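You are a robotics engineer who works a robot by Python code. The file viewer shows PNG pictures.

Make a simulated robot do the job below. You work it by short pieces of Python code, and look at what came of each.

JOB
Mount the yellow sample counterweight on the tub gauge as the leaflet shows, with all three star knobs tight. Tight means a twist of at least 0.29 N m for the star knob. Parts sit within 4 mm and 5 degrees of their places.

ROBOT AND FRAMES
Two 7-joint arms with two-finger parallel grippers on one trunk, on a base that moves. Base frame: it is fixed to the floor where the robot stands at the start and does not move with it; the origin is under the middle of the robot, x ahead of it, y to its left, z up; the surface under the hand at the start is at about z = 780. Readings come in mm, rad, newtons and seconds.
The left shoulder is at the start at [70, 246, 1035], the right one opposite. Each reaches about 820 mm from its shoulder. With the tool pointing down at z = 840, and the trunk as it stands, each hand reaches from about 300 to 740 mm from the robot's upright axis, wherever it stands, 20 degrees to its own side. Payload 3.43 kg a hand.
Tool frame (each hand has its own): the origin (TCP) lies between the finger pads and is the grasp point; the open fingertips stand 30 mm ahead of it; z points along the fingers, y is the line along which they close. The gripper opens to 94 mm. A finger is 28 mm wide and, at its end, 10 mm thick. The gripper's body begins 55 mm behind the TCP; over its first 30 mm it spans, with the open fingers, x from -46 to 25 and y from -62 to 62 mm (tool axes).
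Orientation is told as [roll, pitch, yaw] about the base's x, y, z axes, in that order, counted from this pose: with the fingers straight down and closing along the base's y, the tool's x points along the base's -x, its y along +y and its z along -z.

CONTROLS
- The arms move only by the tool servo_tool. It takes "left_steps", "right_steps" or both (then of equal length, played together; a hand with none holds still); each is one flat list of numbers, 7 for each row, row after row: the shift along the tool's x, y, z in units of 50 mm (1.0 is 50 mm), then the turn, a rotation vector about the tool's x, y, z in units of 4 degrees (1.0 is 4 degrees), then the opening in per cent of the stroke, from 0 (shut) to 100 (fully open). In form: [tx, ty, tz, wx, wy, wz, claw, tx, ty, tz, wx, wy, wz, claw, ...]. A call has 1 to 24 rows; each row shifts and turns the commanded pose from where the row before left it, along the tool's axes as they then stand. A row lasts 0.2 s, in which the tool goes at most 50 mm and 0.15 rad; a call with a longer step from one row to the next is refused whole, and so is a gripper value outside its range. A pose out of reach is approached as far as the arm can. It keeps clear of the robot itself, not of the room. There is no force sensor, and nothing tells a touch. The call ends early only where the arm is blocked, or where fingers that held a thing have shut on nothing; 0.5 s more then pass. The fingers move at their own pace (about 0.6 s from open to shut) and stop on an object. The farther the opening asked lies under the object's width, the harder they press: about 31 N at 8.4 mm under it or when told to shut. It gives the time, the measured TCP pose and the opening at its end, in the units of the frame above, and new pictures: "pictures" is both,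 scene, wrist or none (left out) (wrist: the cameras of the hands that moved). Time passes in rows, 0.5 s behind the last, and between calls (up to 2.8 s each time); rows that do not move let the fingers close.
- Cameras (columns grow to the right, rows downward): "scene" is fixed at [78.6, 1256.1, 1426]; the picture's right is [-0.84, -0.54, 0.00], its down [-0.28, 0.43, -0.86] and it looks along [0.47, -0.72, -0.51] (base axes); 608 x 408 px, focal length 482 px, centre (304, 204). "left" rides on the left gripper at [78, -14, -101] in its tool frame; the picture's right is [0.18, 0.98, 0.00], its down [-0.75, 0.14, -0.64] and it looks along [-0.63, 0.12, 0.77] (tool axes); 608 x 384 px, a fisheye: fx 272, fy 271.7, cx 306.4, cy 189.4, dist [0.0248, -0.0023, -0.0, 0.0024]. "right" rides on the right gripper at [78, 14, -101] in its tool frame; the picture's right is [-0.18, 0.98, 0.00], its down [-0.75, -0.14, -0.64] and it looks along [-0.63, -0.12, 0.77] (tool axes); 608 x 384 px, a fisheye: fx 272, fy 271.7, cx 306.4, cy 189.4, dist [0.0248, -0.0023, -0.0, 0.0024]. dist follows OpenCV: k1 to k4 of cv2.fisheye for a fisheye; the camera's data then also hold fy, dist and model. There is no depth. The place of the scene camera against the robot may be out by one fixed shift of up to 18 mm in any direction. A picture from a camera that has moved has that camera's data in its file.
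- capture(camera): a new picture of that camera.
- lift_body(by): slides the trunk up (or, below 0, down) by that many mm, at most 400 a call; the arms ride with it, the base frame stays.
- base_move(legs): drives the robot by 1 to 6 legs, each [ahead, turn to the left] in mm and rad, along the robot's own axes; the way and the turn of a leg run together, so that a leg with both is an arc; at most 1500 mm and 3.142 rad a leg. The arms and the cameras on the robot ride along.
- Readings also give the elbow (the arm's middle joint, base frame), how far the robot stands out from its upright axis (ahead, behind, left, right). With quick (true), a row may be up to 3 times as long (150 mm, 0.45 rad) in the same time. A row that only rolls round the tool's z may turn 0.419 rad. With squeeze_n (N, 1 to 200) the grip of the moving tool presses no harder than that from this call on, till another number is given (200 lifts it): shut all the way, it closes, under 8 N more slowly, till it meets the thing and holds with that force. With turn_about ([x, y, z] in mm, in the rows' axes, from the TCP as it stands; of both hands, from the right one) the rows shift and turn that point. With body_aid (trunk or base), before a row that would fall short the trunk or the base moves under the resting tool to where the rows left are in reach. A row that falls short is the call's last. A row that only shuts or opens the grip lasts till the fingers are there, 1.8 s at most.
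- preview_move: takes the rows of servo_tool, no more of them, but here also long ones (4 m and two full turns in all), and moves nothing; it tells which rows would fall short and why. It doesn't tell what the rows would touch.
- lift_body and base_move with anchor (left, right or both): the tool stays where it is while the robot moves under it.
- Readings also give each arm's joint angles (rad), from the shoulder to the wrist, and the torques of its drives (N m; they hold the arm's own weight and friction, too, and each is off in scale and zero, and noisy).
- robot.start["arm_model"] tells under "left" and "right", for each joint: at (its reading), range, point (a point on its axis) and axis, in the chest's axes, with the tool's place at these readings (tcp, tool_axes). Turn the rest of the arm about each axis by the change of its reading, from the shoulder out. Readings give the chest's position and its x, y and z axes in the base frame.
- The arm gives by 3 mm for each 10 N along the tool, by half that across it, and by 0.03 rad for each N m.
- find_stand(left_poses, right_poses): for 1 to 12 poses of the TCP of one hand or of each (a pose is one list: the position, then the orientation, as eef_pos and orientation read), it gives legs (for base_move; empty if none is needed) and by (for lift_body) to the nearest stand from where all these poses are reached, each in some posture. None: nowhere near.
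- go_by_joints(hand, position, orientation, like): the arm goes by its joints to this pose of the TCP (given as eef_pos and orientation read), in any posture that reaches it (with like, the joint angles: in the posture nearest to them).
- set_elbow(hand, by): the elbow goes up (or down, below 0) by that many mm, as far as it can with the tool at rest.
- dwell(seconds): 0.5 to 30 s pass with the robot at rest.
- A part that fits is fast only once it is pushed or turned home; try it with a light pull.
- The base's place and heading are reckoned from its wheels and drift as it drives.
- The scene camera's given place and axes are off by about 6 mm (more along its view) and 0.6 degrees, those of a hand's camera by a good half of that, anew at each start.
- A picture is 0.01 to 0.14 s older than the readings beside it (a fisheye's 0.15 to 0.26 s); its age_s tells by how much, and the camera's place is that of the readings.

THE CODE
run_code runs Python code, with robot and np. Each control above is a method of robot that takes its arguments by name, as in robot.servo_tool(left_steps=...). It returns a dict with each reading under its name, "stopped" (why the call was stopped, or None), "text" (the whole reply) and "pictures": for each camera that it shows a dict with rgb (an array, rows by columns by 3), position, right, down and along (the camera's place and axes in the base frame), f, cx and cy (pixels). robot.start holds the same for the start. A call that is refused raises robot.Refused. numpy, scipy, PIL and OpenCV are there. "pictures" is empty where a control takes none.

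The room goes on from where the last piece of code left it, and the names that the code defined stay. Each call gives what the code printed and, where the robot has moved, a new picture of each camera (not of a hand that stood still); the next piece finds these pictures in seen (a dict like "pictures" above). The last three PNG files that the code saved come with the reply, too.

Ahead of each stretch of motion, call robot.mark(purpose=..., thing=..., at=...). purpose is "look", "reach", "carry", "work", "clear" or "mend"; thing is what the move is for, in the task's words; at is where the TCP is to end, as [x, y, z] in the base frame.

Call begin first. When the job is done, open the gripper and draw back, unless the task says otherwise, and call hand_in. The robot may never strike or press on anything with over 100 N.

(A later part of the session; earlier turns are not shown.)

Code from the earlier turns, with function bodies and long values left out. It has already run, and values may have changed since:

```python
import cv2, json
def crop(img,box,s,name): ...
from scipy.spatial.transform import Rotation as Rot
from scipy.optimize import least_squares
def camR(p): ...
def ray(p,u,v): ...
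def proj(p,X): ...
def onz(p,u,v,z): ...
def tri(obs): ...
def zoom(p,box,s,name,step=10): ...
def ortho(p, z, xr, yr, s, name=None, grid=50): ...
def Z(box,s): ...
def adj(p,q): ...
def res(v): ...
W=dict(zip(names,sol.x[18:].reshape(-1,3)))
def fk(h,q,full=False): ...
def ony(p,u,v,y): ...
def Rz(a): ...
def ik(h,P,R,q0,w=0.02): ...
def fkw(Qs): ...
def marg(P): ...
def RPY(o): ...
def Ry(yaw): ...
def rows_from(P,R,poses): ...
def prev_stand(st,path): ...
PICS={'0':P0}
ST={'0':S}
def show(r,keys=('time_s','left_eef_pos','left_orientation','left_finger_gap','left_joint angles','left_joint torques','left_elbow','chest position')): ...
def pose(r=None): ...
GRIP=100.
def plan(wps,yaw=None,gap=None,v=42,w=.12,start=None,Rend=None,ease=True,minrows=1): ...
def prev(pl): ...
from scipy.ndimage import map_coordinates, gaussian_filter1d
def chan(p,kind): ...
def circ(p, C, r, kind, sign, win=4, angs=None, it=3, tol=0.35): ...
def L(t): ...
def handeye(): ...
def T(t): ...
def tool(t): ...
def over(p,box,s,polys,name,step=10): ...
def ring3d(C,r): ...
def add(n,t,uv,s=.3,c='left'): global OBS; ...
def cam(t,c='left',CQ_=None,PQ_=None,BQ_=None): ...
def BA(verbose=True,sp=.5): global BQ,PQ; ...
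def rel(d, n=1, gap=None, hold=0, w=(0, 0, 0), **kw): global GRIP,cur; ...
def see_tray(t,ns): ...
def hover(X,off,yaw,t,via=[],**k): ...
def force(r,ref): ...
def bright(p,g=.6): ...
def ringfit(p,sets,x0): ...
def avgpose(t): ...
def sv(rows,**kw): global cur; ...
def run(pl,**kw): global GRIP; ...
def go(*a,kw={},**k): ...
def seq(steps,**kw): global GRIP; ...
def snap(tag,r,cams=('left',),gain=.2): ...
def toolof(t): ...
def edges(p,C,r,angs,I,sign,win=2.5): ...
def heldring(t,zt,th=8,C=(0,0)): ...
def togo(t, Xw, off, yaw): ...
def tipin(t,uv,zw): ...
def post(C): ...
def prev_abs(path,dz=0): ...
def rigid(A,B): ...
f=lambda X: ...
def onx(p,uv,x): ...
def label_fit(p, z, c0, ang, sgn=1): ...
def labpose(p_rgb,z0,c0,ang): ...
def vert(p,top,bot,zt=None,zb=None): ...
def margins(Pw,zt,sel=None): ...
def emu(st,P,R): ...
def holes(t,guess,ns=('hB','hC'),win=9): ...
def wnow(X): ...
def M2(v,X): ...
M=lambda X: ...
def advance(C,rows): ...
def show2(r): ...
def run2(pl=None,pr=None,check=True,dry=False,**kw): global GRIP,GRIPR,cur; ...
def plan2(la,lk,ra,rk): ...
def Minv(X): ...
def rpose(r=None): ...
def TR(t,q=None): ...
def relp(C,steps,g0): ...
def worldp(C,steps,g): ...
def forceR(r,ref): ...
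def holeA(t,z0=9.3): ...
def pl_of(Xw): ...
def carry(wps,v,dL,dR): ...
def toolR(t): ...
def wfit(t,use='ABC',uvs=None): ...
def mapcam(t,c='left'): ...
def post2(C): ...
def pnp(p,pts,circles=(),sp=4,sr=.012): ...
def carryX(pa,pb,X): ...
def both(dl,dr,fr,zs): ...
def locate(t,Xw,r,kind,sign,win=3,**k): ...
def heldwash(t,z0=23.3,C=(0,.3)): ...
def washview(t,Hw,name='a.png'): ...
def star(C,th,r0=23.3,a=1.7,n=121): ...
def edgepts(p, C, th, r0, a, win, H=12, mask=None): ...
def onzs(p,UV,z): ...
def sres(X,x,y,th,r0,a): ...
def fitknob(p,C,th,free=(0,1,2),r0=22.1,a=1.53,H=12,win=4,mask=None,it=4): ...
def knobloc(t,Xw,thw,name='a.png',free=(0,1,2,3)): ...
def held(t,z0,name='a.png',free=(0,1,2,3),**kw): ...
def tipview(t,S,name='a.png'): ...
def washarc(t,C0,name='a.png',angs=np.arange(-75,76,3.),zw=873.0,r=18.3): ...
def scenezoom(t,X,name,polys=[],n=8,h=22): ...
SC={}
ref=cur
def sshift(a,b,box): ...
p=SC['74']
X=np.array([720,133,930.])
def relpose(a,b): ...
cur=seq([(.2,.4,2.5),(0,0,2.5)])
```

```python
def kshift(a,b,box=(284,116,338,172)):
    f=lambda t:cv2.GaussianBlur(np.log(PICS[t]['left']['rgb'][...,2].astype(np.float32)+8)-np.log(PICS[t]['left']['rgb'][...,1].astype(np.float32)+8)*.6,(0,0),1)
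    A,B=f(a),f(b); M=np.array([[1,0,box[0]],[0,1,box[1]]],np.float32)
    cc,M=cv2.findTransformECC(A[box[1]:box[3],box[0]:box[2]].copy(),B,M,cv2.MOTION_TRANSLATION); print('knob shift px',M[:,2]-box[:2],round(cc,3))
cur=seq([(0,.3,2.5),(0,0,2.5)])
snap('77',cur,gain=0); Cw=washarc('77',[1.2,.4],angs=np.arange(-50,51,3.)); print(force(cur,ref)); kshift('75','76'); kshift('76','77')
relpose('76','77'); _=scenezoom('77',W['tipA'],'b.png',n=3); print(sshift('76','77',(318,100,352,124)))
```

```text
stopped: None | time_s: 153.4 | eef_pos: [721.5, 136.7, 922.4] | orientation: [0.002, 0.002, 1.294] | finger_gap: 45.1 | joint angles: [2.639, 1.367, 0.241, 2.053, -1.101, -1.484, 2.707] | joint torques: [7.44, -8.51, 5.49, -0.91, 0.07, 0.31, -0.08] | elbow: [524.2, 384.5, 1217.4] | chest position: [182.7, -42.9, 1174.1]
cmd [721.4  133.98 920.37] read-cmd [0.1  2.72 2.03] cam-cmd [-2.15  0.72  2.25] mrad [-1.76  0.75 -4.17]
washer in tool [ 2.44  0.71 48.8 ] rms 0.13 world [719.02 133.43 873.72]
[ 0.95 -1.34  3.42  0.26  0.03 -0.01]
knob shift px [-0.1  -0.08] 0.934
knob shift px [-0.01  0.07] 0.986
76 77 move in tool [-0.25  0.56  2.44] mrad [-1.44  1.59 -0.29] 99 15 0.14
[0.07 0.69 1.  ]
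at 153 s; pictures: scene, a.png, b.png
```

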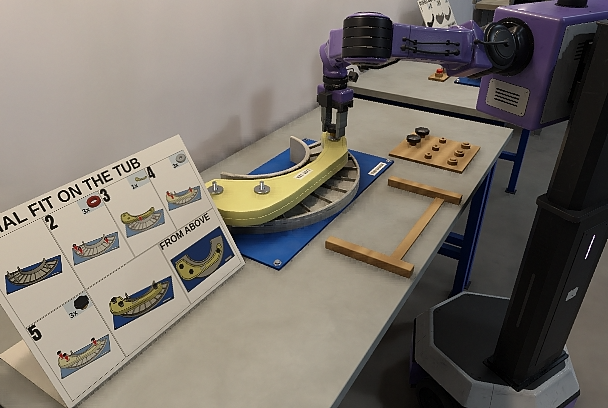

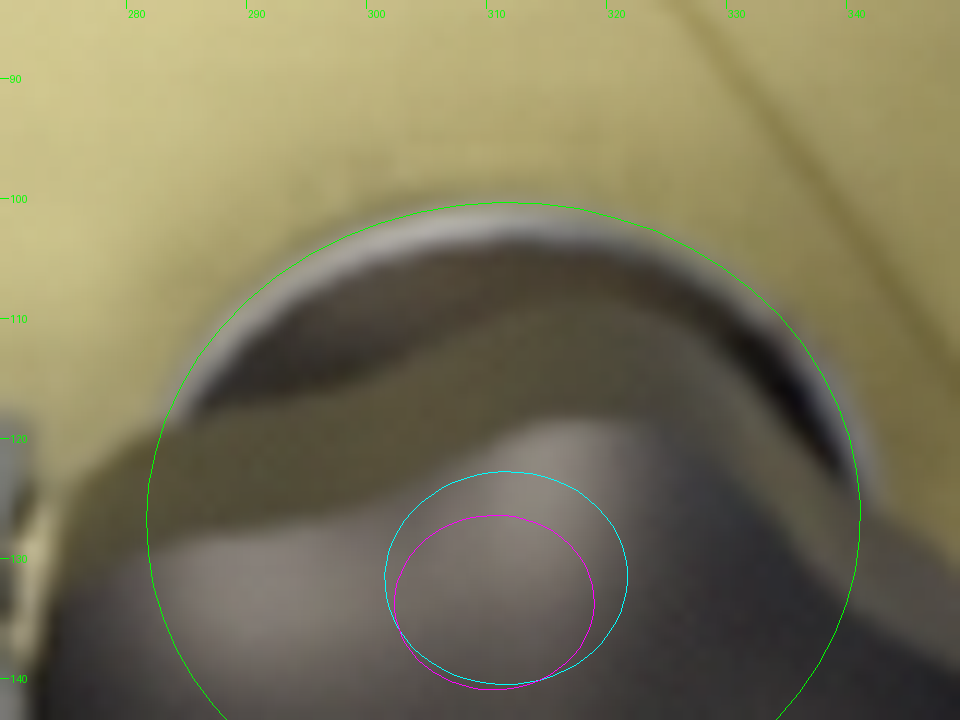

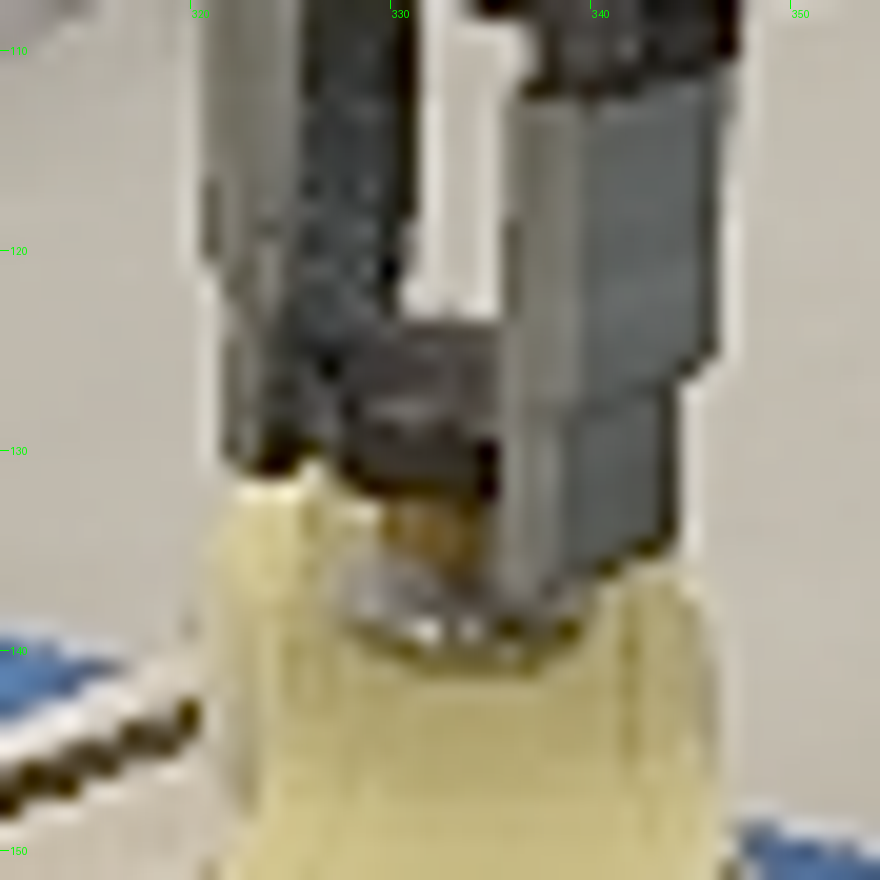

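```python
robot.mark(purpose='work',thing='first star knob',at=[720,134,920])
def turnrows(deg,dz=0,gap=None,mx=.41):
    n=int(np.ceil(abs(np.radians(deg))/mx)); return [(0,0,dz/n,np.radians(deg)/n,gap)]*n
def prevseq(steps,**kw):
    rows=[]; g=GRIP
    for s in steps:
        if len(s)>4 and s[4] is not None: g=min(100,s[4]/.94)
        rows+=[s[0]/50,s[1]/50,s[2]/50,0,0,(s[3] if len(s)>3 else 0)/np.radians(4),g]
    return robot.preview_move(left_steps=[float(x) for x in rows],**kw)['text']
st=turnrows(300,1.0); t=prevseq(st); print(t)
if 'every row is in reach' in t:
    try:
        cur=seq(st,turn_about=[1.0,0.1,0])
        snap('78',cur,gain=0); kshift('77','78'); Cw=washarc('78',[1.2,.4],angs=np.arange(-50,51,3.)); _=scenezoom('78',W['tipA'],'b.png',n=3)
    except robot.Refused as e: print('refused',e)
```

```text
every row is in reach
stopped: None | time_s: 156.7 | eef_pos: [719.2, 134.1, 921.8] | orientation: [0.002, -0.001, 2.348] | finger_gap: 45.1 | joint angles: [2.379, 1.463, 0.539, 2.058, -1.133, -1.593, -2.471] | joint torques: [7.76, -7.52, 6.78, -1.44, -0.69, 0.54, -0.04] | elbow: [517.3, 390.3, 1188.7] | chest position: [183.7, -42.6, 1173.9]
cmd [720.41 133.83 919.37] read-cmd [-1.21  0.27  2.43] cam-cmd [-2.35 -1.1   3.18] mrad [0.9  1.95 1.24]
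knob shift px [ 5.75 -0.96] 0.415
washer in tool [ 1.47  1.38 48.24] rms 0.1 world [718.61 131.42 873.93]
at 157 s; pictures: scene, left, a.png, b.png
```

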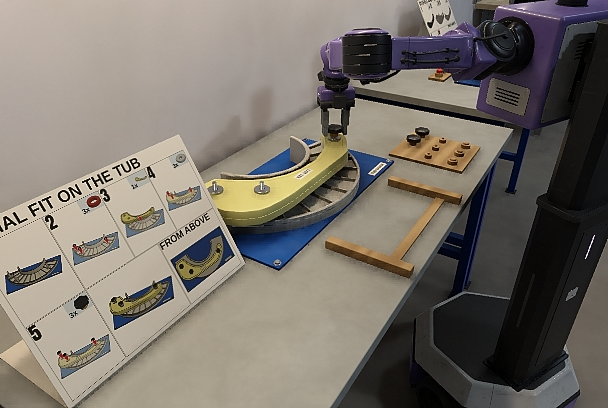

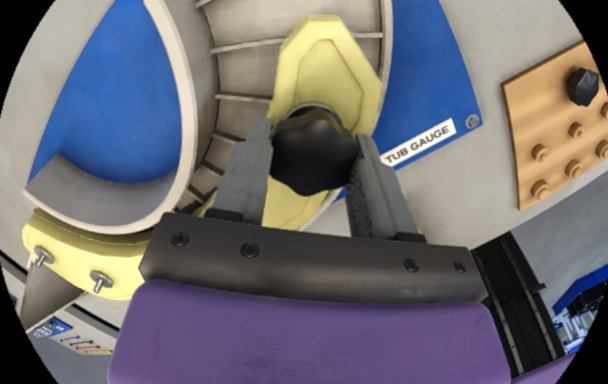

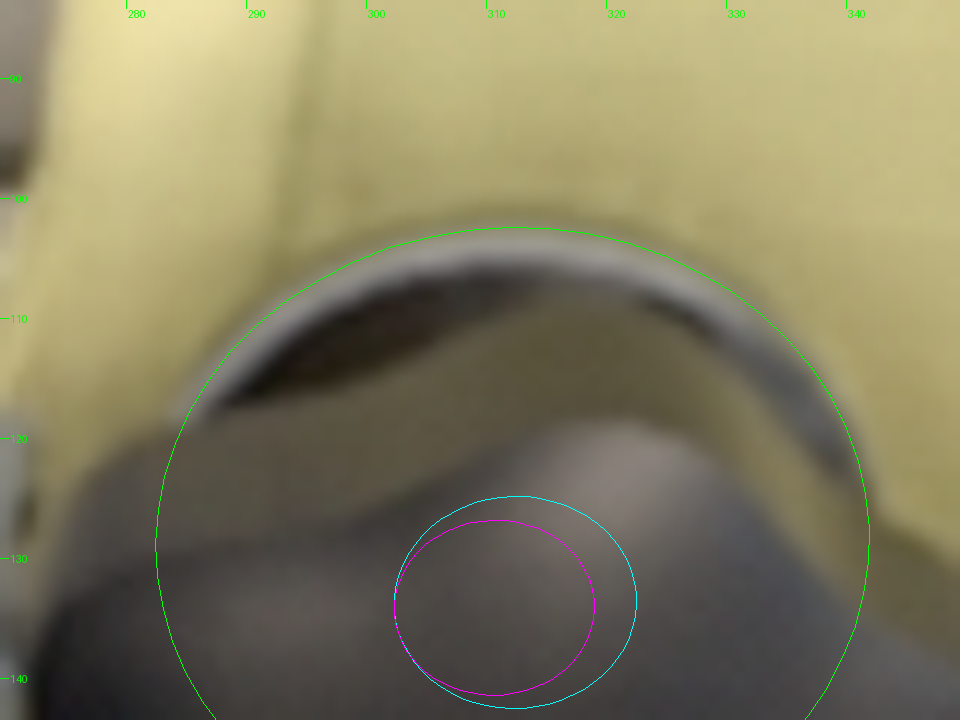

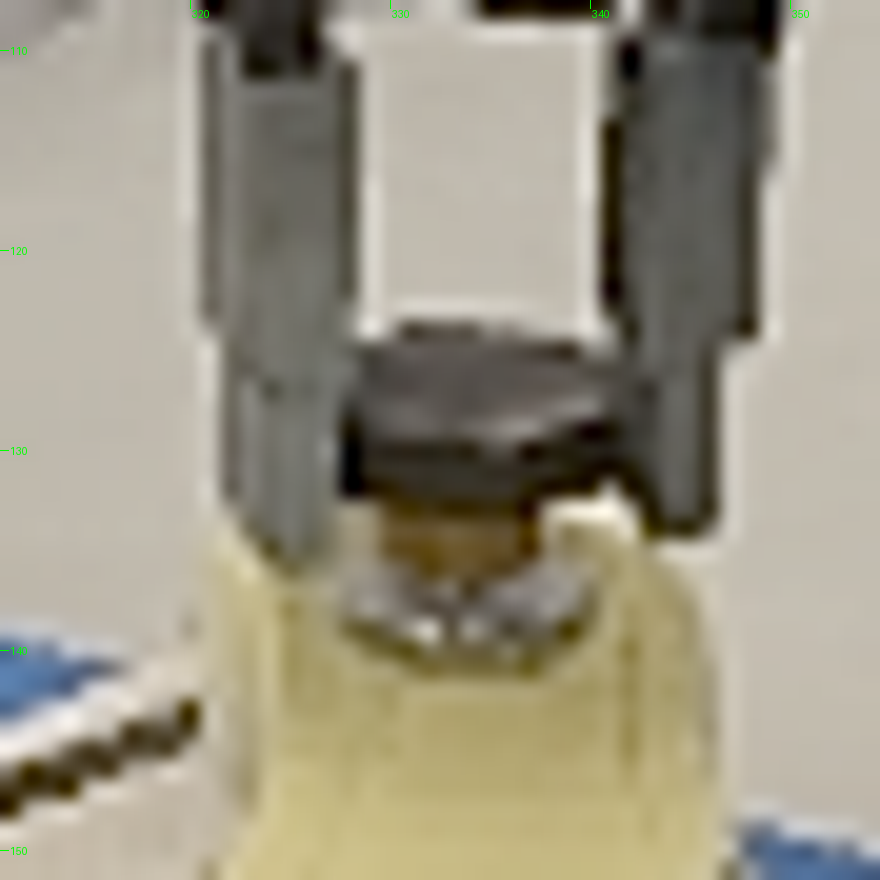

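```python
cur=seq([(0,0,-5.5)])
snap('79',cur,gain=0); kshift('78','79'); relpose('78','79'); _=scenezoom('79',W['tipA'],'b.png',n=3); print(sshift('78','79',(318,110,352,132))); print(force(cur,ST['78']))
```

```text
stopped: None | time_s: 157.2 | eef_pos: [719.3, 134.1, 921.8] | orientation: [0.002, -0.003, 2.347] | finger_gap: 45.1 | joint angles: [2.382, 1.466, 0.539, 2.063, -1.131, -1.602, -2.468] | joint torques: [11.29, -9.0, 9.8, -2.15, -0.97, 0.15, -0.05] | elbow: [518.6, 391.9, 1190.3] | chest position: [184.8, -42.7, 1174.8]
cmd [720.4  133.83 924.87] read-cmd [-1.1   0.27 -3.07] cam-cmd [-2.31 -1.1  -2.3 ] mrad [ 1.96  3.38 -0.26]
knob shift px [0.09 0.14] 0.993
78 79 move in tool [-0.03 -0.1   0.01] mrad [-0.54 -0.39 11.88] 107 39 0.11
[-0.02 -0.01  1.  ]
[-2.88 -0.82 -9.87 -0.31 -0.73 -0.  ]
at 157 s; pictures: scene, b.png
```

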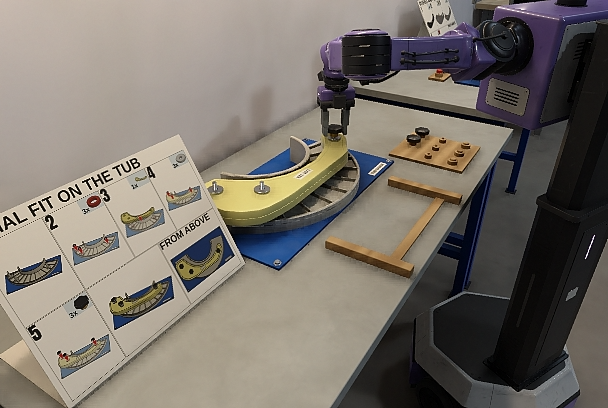

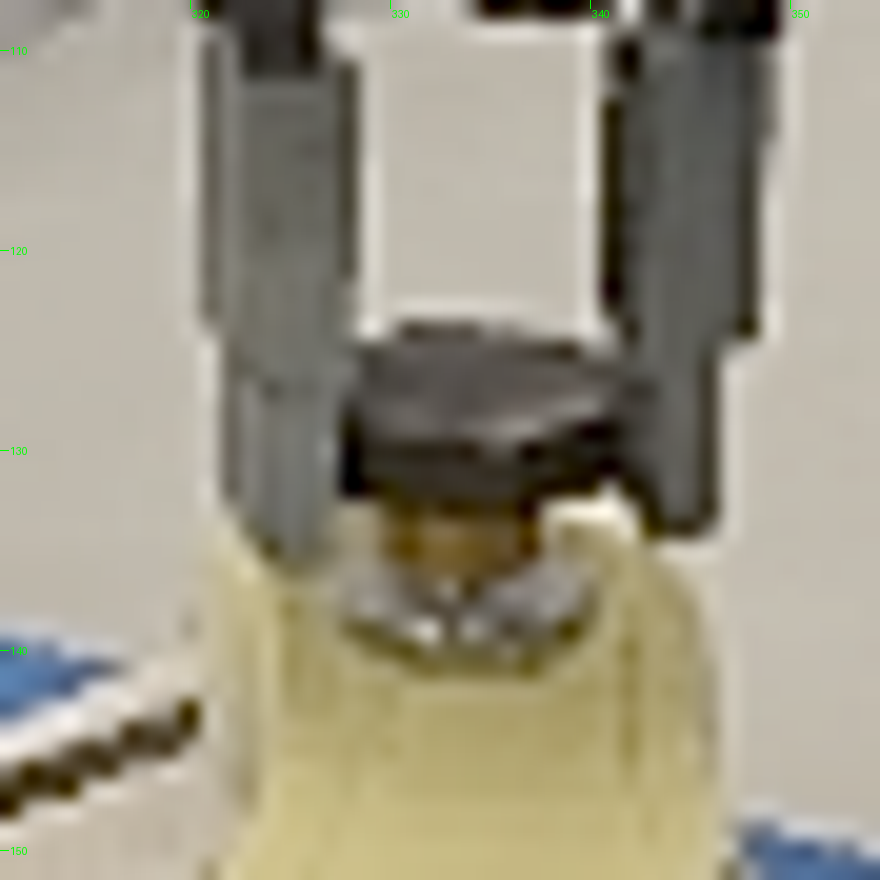

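```python
cur=seq([(1.0,0,2.5,0,57),(0,0,0,0,57)]+turnrows(-300,0))
snap('80',cur,gain=0); K=held('80',14.5,'a.png',free=(0,1,2),r0=22.45)
_=scenezoom('80',W['tipA'],'b.png',n=3); relpose('77','80')
```

```text
stopped: None | time_s: 160.9 | eef_pos: [722.8, 135.1, 920.7] | orientation: [-0.001, 0.002, 1.299] | finger_gap: 57.0 | joint angles: [2.592, 1.384, 0.29, 2.053, -1.115, -1.497, 2.723] | joint torques: [9.48, -8.53, 7.11, -0.66, 0.03, -0.04, -0.04] | elbow: [522.1, 384.5, 1212.6] | chest position: [185.2, -42.7, 1174.3]
cmd [721.11 133.11 922.37] read-cmd [ 1.69  1.99 -1.67] cam-cmd [-1.23  0.63 -2.58] mrad [-1.02  0.3   0.13]
held [ 0.7   3.03 14.5 ] th 2.01 r0 22.45 (12, 15) 0.2
77 80 move in tool [ 0.67 -0.47  2.9 ] mrad [-1.06  0.35 25.14] 94 16 0.32
at 161 s; pictures: scene, left, a.png, b.png
```

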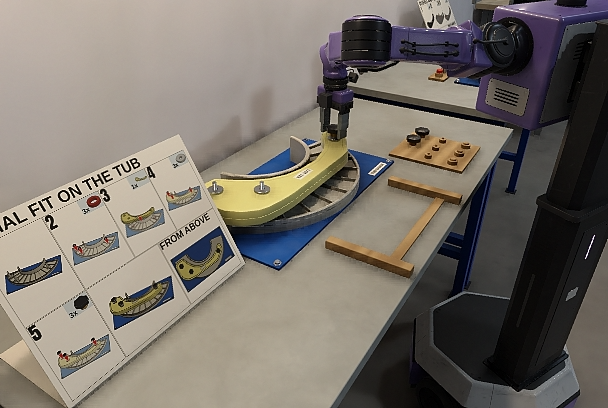

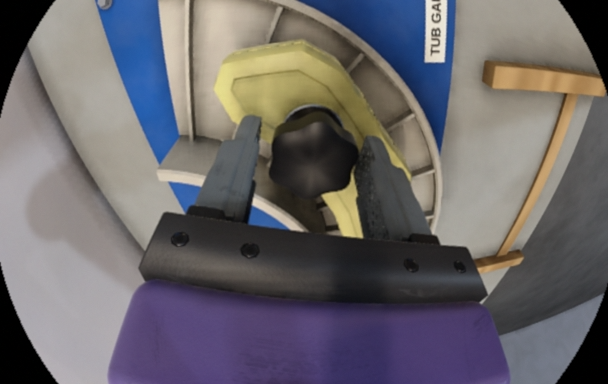

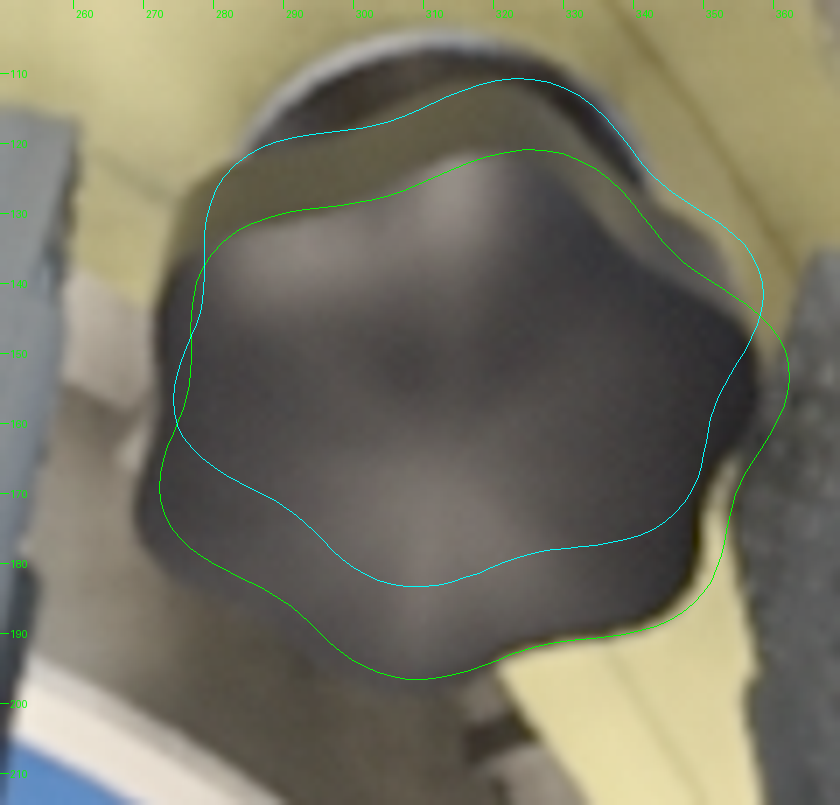

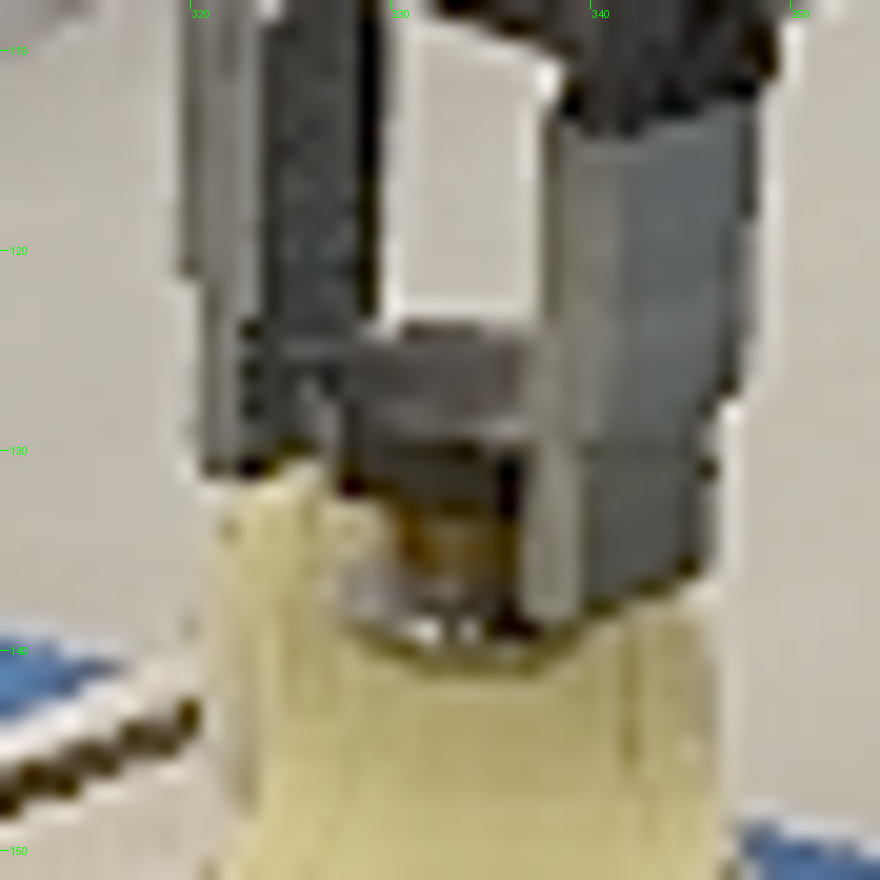

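```python
def kview(t,name='a.png',C=(0.3,.4,13)):
    PICS[t]['left']=robot.capture(camera='left')['pictures']['left']
    over(bright(T(t),.6),(250,95,370,210),7,[star(C,0,22.45,1.53)],name)
cur=seq([(0,0,0,0,0)]+turnrows(300,1.0))
snap('81',cur,gain=0); _=scenezoom('81',W['tipA'],'b.png',n=3); kview('81')
print(sshift('79','81',(328,121,340,134))); relpose('79','81')
```

```text
stopped: None | time_s: 164.9 | eef_pos: [719.3, 135.2, 919.3] | orientation: [0.002, -0.003, 2.343] | finger_gap: 45.2 | joint angles: [2.374, 1.454, 0.538, 2.056, -1.134, -1.585, -2.477] | joint torques: [11.66, -7.97, 9.82, -2.13, -1.09, 0.25, 0.05] | elbow: [518.9, 395.2, 1193.8] | chest position: [184.5, -41.6, 1175.4]
cmd [721.11 133.11 921.37] read-cmd [-1.81  2.09 -2.07] cam-cmd [-2.15 -1.66 -1.2 ] mrad [ 2.08  4.78 -3.79]
[0.   0.41 1.01]
79 81 move in tool [0.88 0.   2.66] mrad [-0.88 -0.61  1.13] 114 42 0.14
at 165 s; pictures: scene, left, b.png, a.png
```

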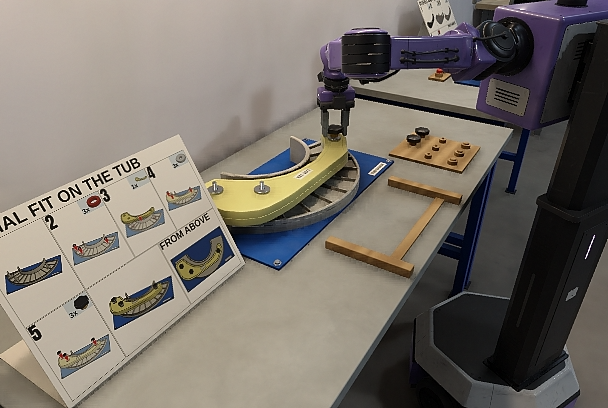

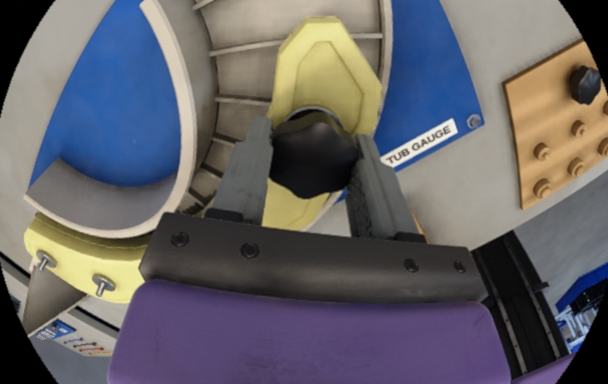

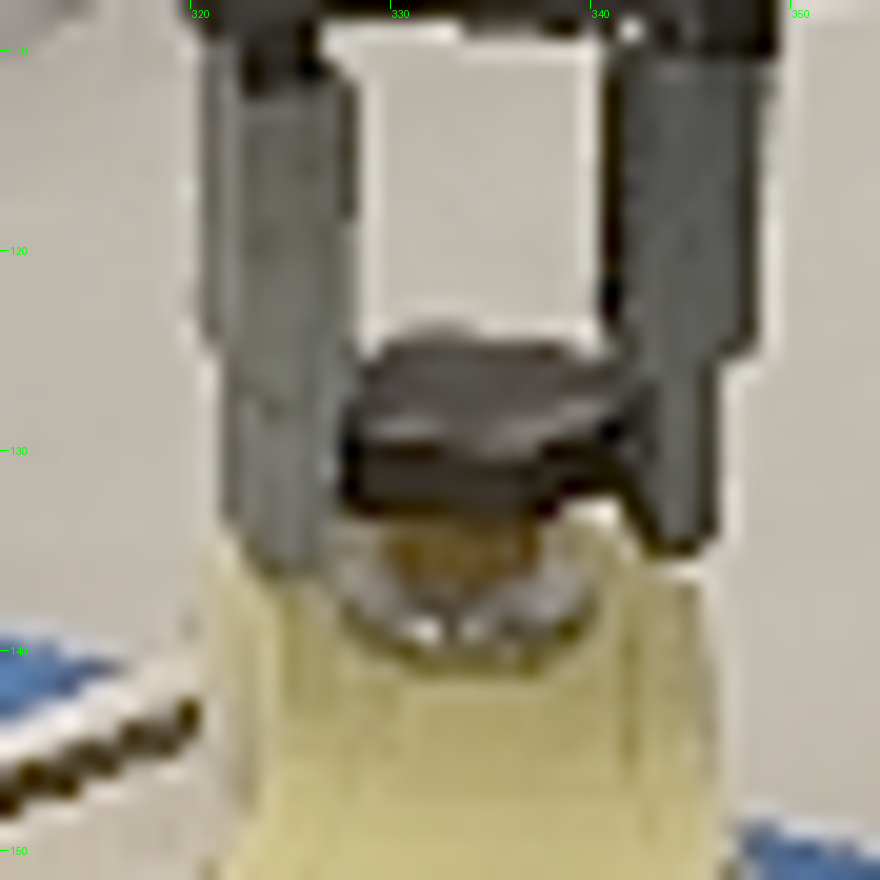

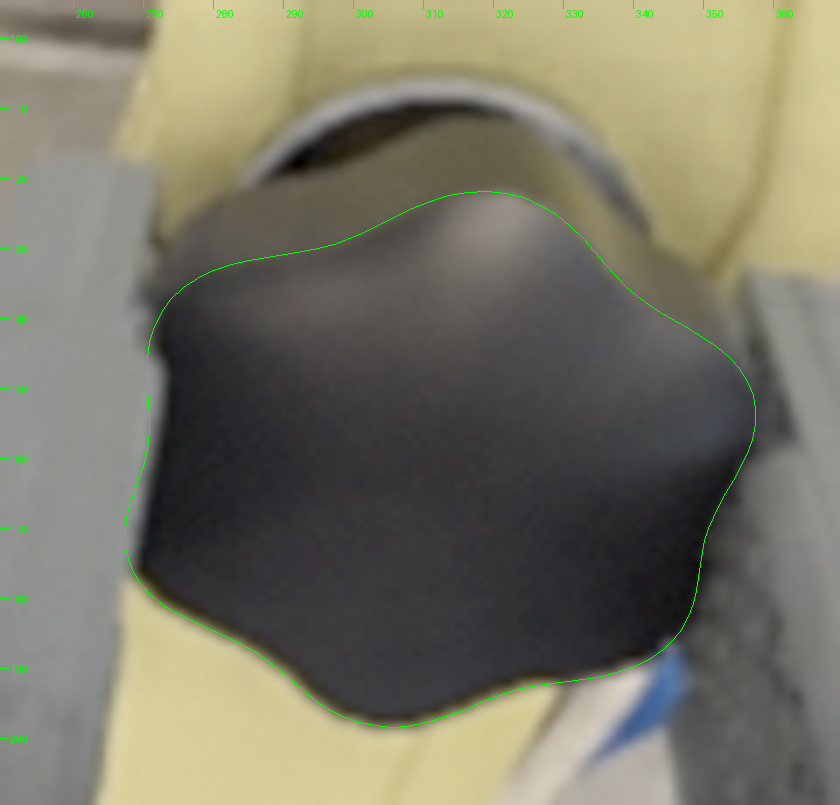

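```python
cur=seq([(0,0,0,0,57)]+turnrows(-300,0)+[(0,0,0,0,0)])
cur=seq(turnrows(300,1.8))
snap('82',cur,gain=0); _=scenezoom('82',W['tipA'],'b.png',n=3); kview('82')
print(sshift('81','82',(328,121,340,134))); K=held('82',13.5,'c.png',free=(0,1,2),r0=22.45)
```

```text
stopped: None | time_s: 169.2 | eef_pos: [719.6, 134.4, 920.6] | orientation: [0.001, 0.002, 1.302] | finger_gap: 45.2 | joint angles: [2.576, 1.382, 0.297, 2.053, -1.122, -1.487, 2.723] | joint torques: [8.51, -8.85, 7.28, -0.82, -0.03, 0.03, -0.02] | elbow: [523.1, 386.8, 1215.0] | chest position: [185.0, -41.2, 1175.8]
stopped: None | time_s: 172.5 | eef_pos: [719.8, 133.6, 918.3] | orientation: [0.002, -0.003, 2.345] | finger_gap: 45.2 | joint angles: [2.381, 1.452, 0.525, 2.056, -1.138, -1.576, -2.478] | joint torques: [9.33, -8.57, 8.77, -1.38, -0.88, 0.17, -0.06] | elbow: [517.6, 390.1, 1194.2] | chest position: [184.0, -41.3, 1175.3]
cmd [721.11 133.11 919.57] read-cmd [-1.31  0.49 -1.27] cam-cmd [-0.96 -1.05 -0.62] mrad [ 1.61  2.65 -1.28]
[-0.01  0.4   1.  ]
held [ 0.06  0.42 13.5 ] th 0.02 r0 22.45 (32, 19) 0.11
at 172 s; pictures: scene, b.png, a.png, c.png
```

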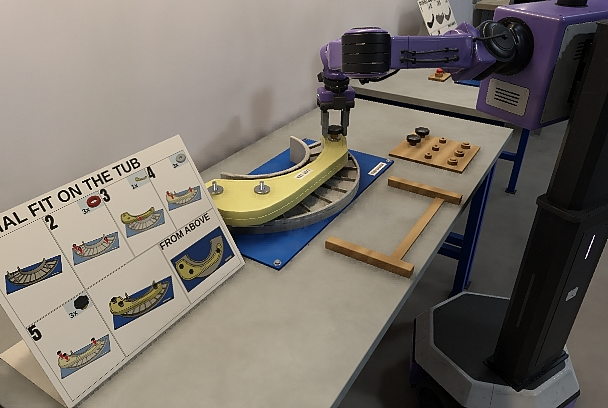

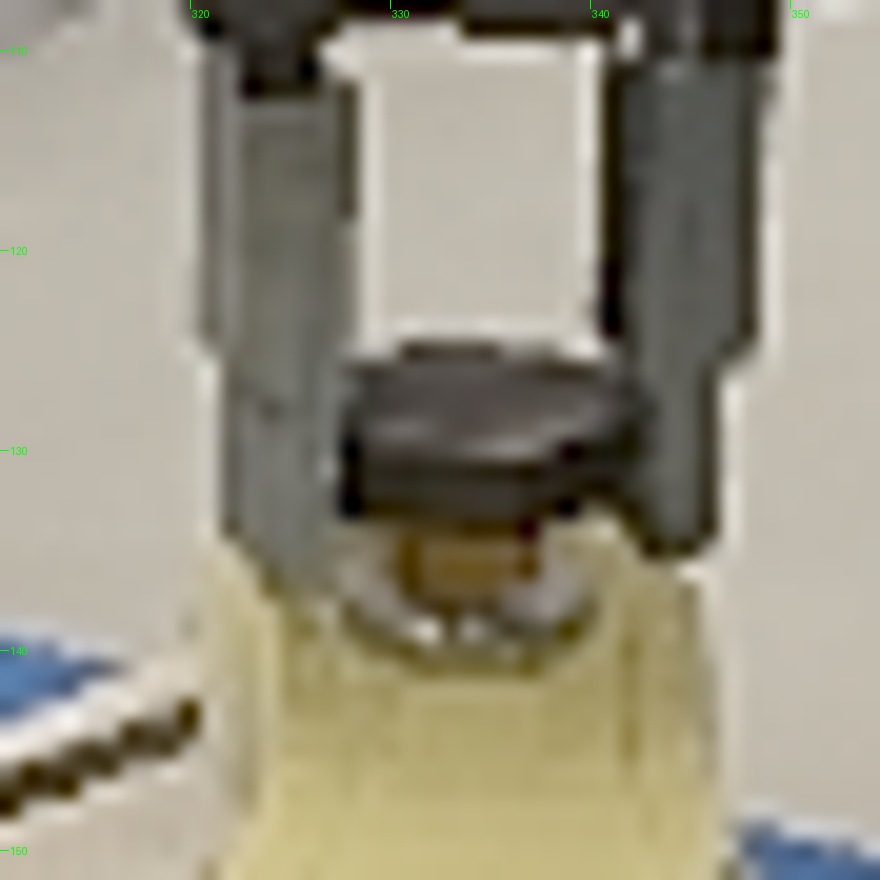

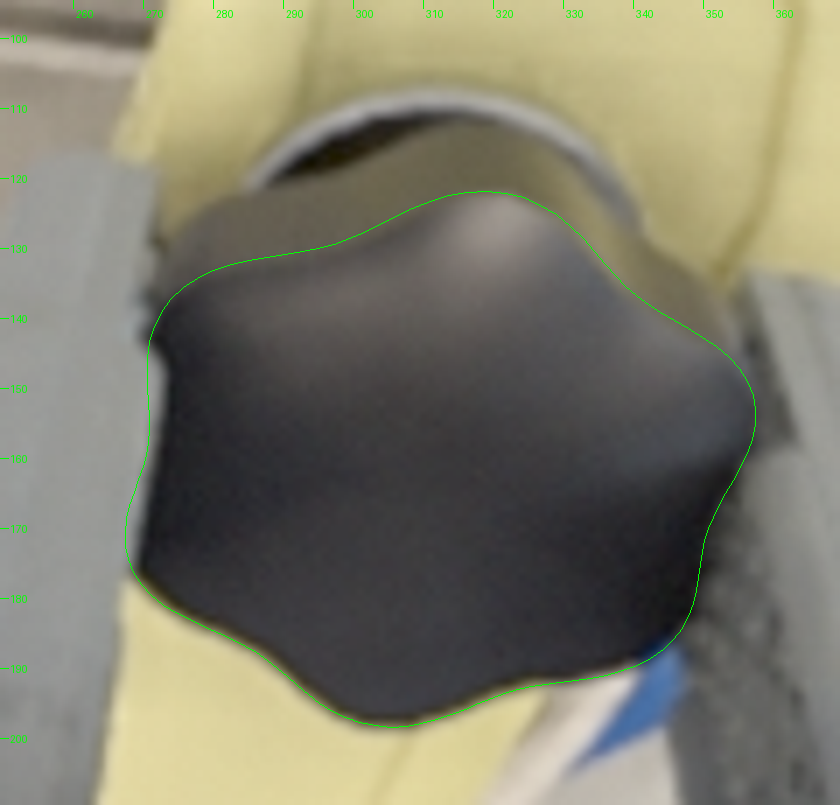

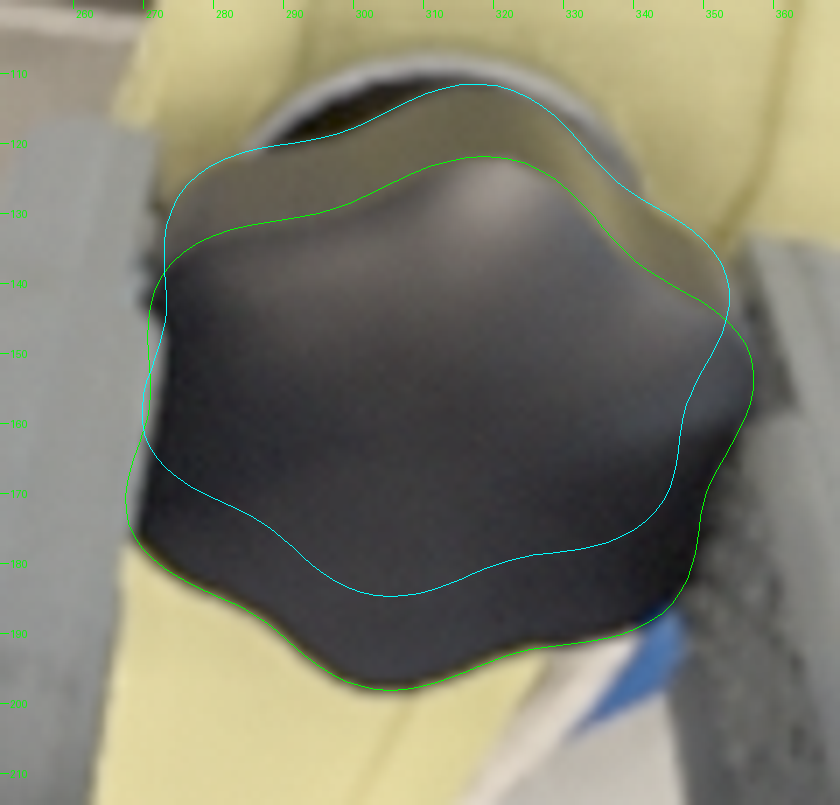

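```python
from scipy.optimize import minimize
def kang(p,z=13.5,xs=np.arange(-3,3.1,.5),ys=(.4,),verbose=True):
    I=np.sqrt(cv2.GaussianBlur(p['rgb'].astype(np.float32),(0,0),.7)); A=np.radians(np.r_[np.arange(-54,55,3.),np.arange(123,238,3.),np.arange(-54,55,3.)]); dz=np.r_[np.zeros(76),np.full(37,12.)]
    D=np.stack([np.cos(A),np.sin(A),0*A],-1)
    def sc(v):
        r=22.45+1.53*np.cos(6*(A-np.radians(v[2]))); X=np.c_[np.full(113,v[0]),np.full(113,v[1]),z+dz]
        uv=proj(p,np.stack([X+D*(r+e)[:,None] for e in (-.6,.6)])).astype(np.float32); o=np.stack([map_coordinates(I[...,c],[uv[...,1],uv[...,0]],order=1) for c in range(3)],-1)
        return -np.sqrt(np.linalg.norm(o[0]-o[1],axis=-1)).mean()
    v=min(((x,y,th) for x in xs for y in ys for th in range(-30,30,4)),key=sc); v=np.array(v,float)
    s=minimize(sc,v,method='Nelder-Mead',options=dict(initial_simplex=v+np.vstack([np.zeros(3),np.diag([.3,.3,2])]),xatol=.02,fatol=1e-4))
    if verbose: print('knob x,y,deg',s.x,'score',round(-s.fun,2))
    return s.x
for t in ['71','72','74','75','76','77','78','79','80','81','82']: print(t,end=' '); kang(T(t))
```

```text
71 knob x,y,deg [1.79 0.32 0.22] score 1.49
72 knob x,y,deg [ 1.49  0.28 -0.09] score 1.76
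74 knob x,y,deg [ 1.53  0.2  -0.27] score 1.55
75 knob x,y,deg [ 1.56  0.17 -0.18] score 1.5
76 knob x,y,deg [1.65 0.24 0.1 ] score 1.46
77 knob x,y,deg [1.73 0.23 0.3 ] score 1.52
78 knob x,y,deg [1.98 0.32 0.68] score 1.74
79 knob x,y,deg [1.79 0.18 0.38] score 1.74
80 knob x,y,deg [ 0.21  1.03 -1.69] score 1.49
81 knob x,y,deg [0.12 0.35 0.68] score 1.8
82 knob x,y,deg [-0.06  0.37  0.19] score 1.82
at 172 s; pictures: none, as the robot has not moved
```

```python
def nowT():
    PICS['now']={'left':robot.capture(camera='left')['pictures']['left']}; return T('now')
def tighten(chunks,lim=.2):
    tot=0
    for a in chunks:
        seq(turnrows(a,a/240)); tot+=a; tq=cur['left_joint torques'][6]; v=kang(nowT())
        print('turned',tot,'tq7',tq,'gap',cur['left_finger_gap'])
        if abs(tq)>lim or abs(v[2])>4: return tot,True
    return tot,False
cur=seq([(0,0,0,0,57)]+turnrows(-300,0)+[(0,0,0,0,0)])
print(tighten([90,70,70,70]))
snap('83',cur,gain=0); _=scenezoom('83',W['tipA'],'b.png',n=3); kview('83')
```

```text
stopped: None | time_s: 176.8 | eef_pos: [722.0, 133.4, 918.7] | orientation: [-0.001, 0.002, 1.3] | finger_gap: 45.2 | joint angles: [2.581, 1.377, 0.291, 2.053, -1.121, -1.484, 2.721] | joint torques: [9.83, -8.37, 8.04, -1.05, 0.1, 0.39, -0.07] | elbow: [524.2, 383.2, 1217.0] | chest position: [184.6, -41.4, 1174.0]
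stopped: None | time_s: 178.4 | eef_pos: [723.0, 133.2, 918.5] | orientation: [-0.001, 0.002, -0.273] | finger_gap: 45.2 | joint angles: [2.484, 1.41, 0.405, 2.049, -1.129, -1.525, 1.166] | joint torques: [8.17, -8.9, 6.89, -1.24, -0.03, -0.61, -0.09] | elbow: [525.1, 384.0, 1201.7] | chest position: [186.2, -42.4, 1174.8]
knob x,y,deg [-0.16  0.48 -0.31] score 1.62
turned 90 tq7 -0.09 gap 45.2
stopped: None | time_s: 179.7 | eef_pos: [721.0, 131.6, 919.1] | orientation: [0.0, -0.003, -1.493] | finger_gap: 45.2 | joint angles: [2.374, 1.445, 0.529, 2.054, -1.141, -1.562, -0.037] | joint torques: [8.59, -6.44, 7.26, -1.96, -0.94, -1.35, -0.06] | elbow: [525.2, 387.9, 1194.9] | chest position: [185.2, -44.0, 1174.7]
knob x,y,deg [-0.05  0.23  0.24] score 1.73
turned 160 tq7 -0.06 gap 45.2
stopped: None | time_s: 180.9 | eef_pos: [718.8, 131.8, 918.4] | orientation: [-0.001, -0.007, -2.712] | finger_gap: 45.2 | joint angles: [2.347, 1.452, 0.557, 2.054, -1.138, -1.573, -1.253] | joint torques: [9.08, -7.3, 7.59, -2.55, -1.31, -0.92, -0.08] | elbow: [521.7, 388.4, 1190.3] | chest position: [184.7, -43.5, 1174.7]
knob x,y,deg [-0.05  0.44  0.25] score 1.97
turned 230 tq7 -0.08 gap 45.2
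stopped: None | time_s: 182.1 | eef_pos: [720.9, 134.3, 916.2] | orientation: [0.0, -0.002, 2.348] | finger_gap: 45.2 | joint angles: [2.327, 1.459, 0.581, 2.054, -1.145, -1.581, -2.473] | joint torques: [9.43, -7.18, 8.49, -2.14, -0.89, -0.26, -0.05] | elbow: [517.9, 389.6, 1190.5] | chest position: [183.3, -42.8, 1174.2]
knob x,y,deg [-0.02  0.27  0.43] score 1.84
turned 300 tq7 -0.05 gap 45.2
(300, False)
cmd [721.11 133.11 918.32] read-cmd [-0.21  1.19 -2.12] cam-cmd [-1.02 -1.78 -0.72] mrad [1.82 2.04 1.04]
at 182 s; pictures: scene, b.png, a.png
```

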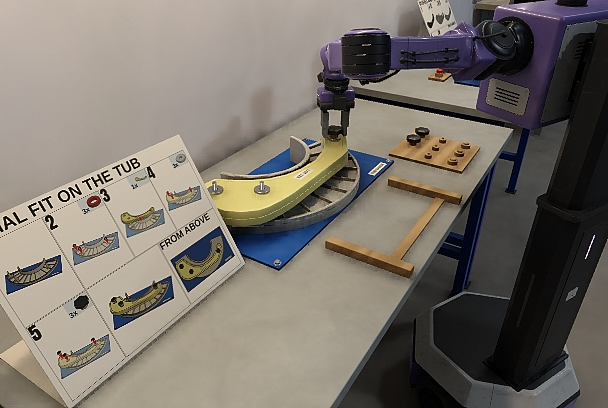

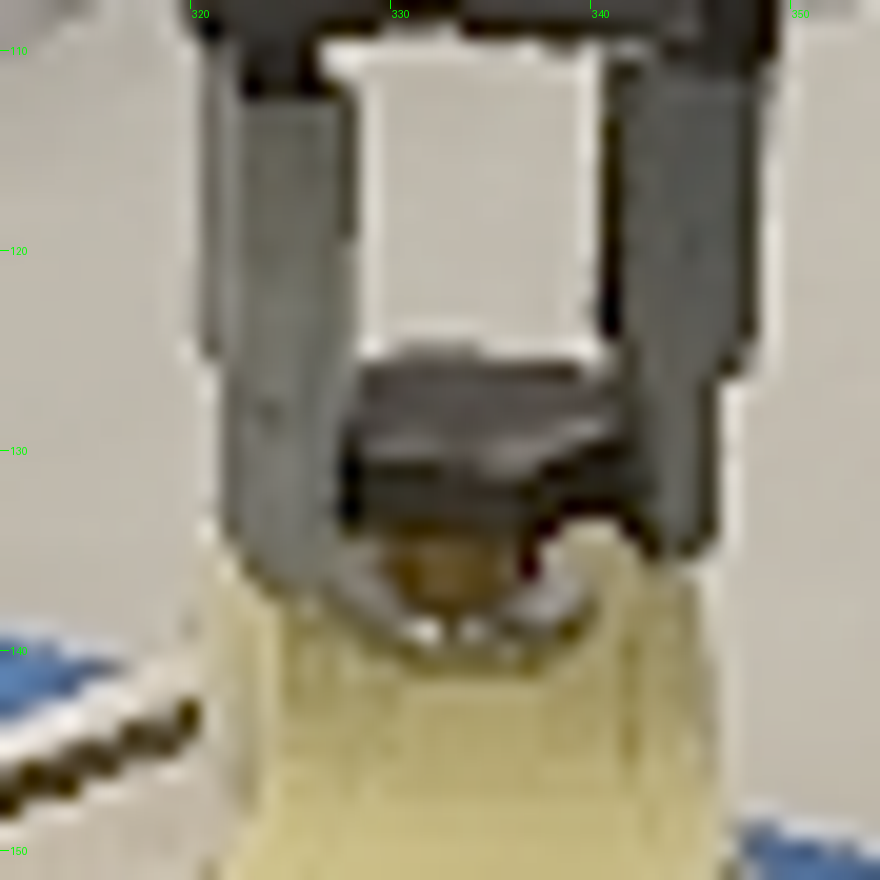

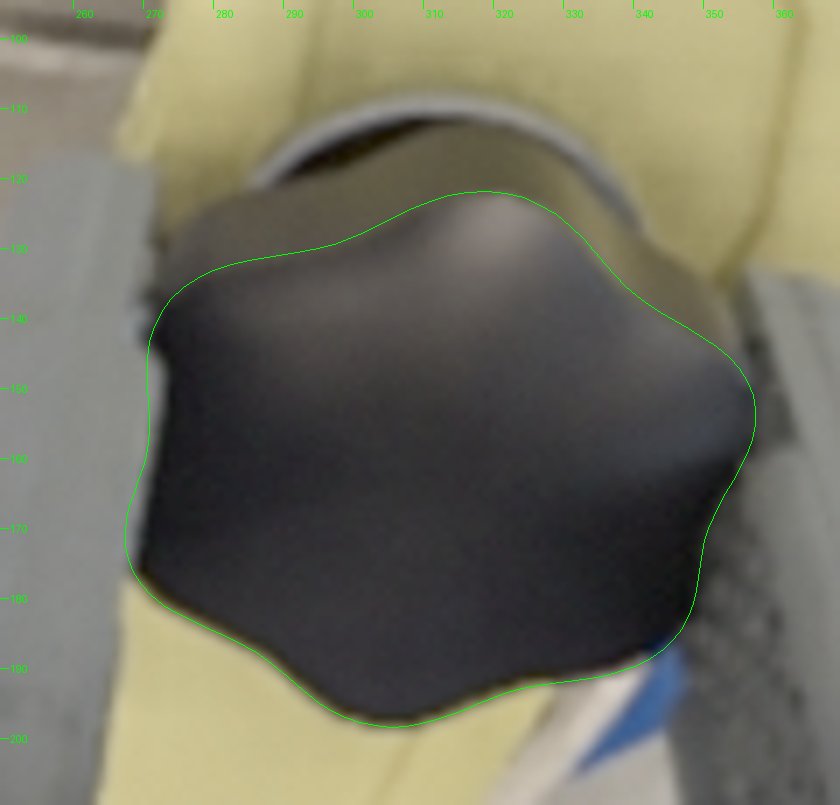

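```python
print(sshift('82','83',(328,121,340,134)), proj(T('83'),np.array([[18.3,.4,z] for z in (38,40,42,44,46)])))
cur=seq([(0,0,0,0,57)]+turnrows(-300,0)+[(0,0,0,0,0)])
print(tighten([90,70,70,70]))
snap('84',cur,gain=0); _=scenezoom('84',W['tipA'],'b.png',n=3); kview('84')
```

```text
[-0.04  0.46  1.  ] [[317.02 111.94]
 [316.88 110.51]
 [316.74 109.11]
 [316.61 107.74]
 [316.48 106.4 ]]
stopped: None | time_s: 186.6 | eef_pos: [721.1, 135.7, 917.3] | orientation: [0.001, 0.001, 1.302] | finger_gap: 45.2 | joint angles: [2.552, 1.386, 0.318, 2.049, -1.124, -1.491, 2.724] | joint torques: [10.03, -8.65, 8.1, -0.48, -0.04, 0.52, -0.01] | elbow: [522.3, 382.7, 1210.9] | chest position: [184.1, -41.7, 1174.3]
stopped: None | time_s: 188.1 | eef_pos: [723.9, 131.5, 915.1] | orientation: [0.001, -0.001, -0.268] | finger_gap: 45.2 | joint angles: [2.428, 1.426, 0.463, 2.049, -1.14, -1.539, 1.18] | joint torques: [8.24, -7.85, 7.32, -1.13, -0.16, -1.28, -0.11] | elbow: [522.0, 386.0, 1199.8] | chest position: [184.8, -43.1, 1175.0]
knob x,y,deg [-0.03  0.53 -0.32] score 1.64
turned 90 tq7 -0.11 gap 45.2
stopped: None | time_s: 189.3 | eef_pos: [720.6, 131.0, 915.4] | orientation: [0.0, -0.006, -1.49] | finger_gap: 45.2 | joint angles: [2.398, 1.443, 0.497, 2.054, -1.147, -1.543, -0.042] | joint torques: [9.63, -7.24, 8.12, -3.77, -1.79, -1.93, -0.08] | elbow: [520.2, 388.7, 1191.5] | chest position: [184.8, -44.7, 1174.0]
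knob x,y,deg [-0.01  0.41 -0.11] score 1.76
turned 160 tq7 -0.08 gap 45.2
stopped: None | time_s: 190.5 | eef_pos: [718.7, 133.6, 915.4] | orientation: [0.001, -0.007, -2.71] | finger_gap: 45.2 | joint angles: [2.368, 1.447, 0.527, 2.054, -1.141, -1.559, -1.258] | joint torques: [10.9, -7.08, 8.92, -3.79, -1.86, -0.93, -0.03] | elbow: [518.2, 389.0, 1194.0] | chest position: [184.1, -43.4, 1174.9]
knob x,y,deg [-0.    0.52  0.06] score 2.07
turned 230 tq7 -0.03 gap 45.2
stopped: None | time_s: 191.7 | eef_pos: [719.9, 134.9, 915.3] | orientation: [0.002, -0.002, 2.357] | finger_gap: 45.2 | joint angles: [2.342, 1.456, 0.557, 2.054, -1.148, -1.571, -2.468] | joint torques: [10.75, -7.67, 9.78, -1.65, -0.94, 0.1, -0.17] | elbow: [517.8, 389.9, 1191.9] | chest position: [184.1, -41.6, 1175.0]
knob x,y,deg [ 0.03  0.53 -0.12] score 1.81
turned 300 tq7 -0.17 gap 45.2
(300, False)
cmd [721.11 133.11 917.07] read-cmd [-1.21  1.79 -1.77] cam-cmd [-3.02 -0.7  -0.35] mrad [1.35 2.82 9.86]
at 192 s; pictures: scene, b.png, a.png
```

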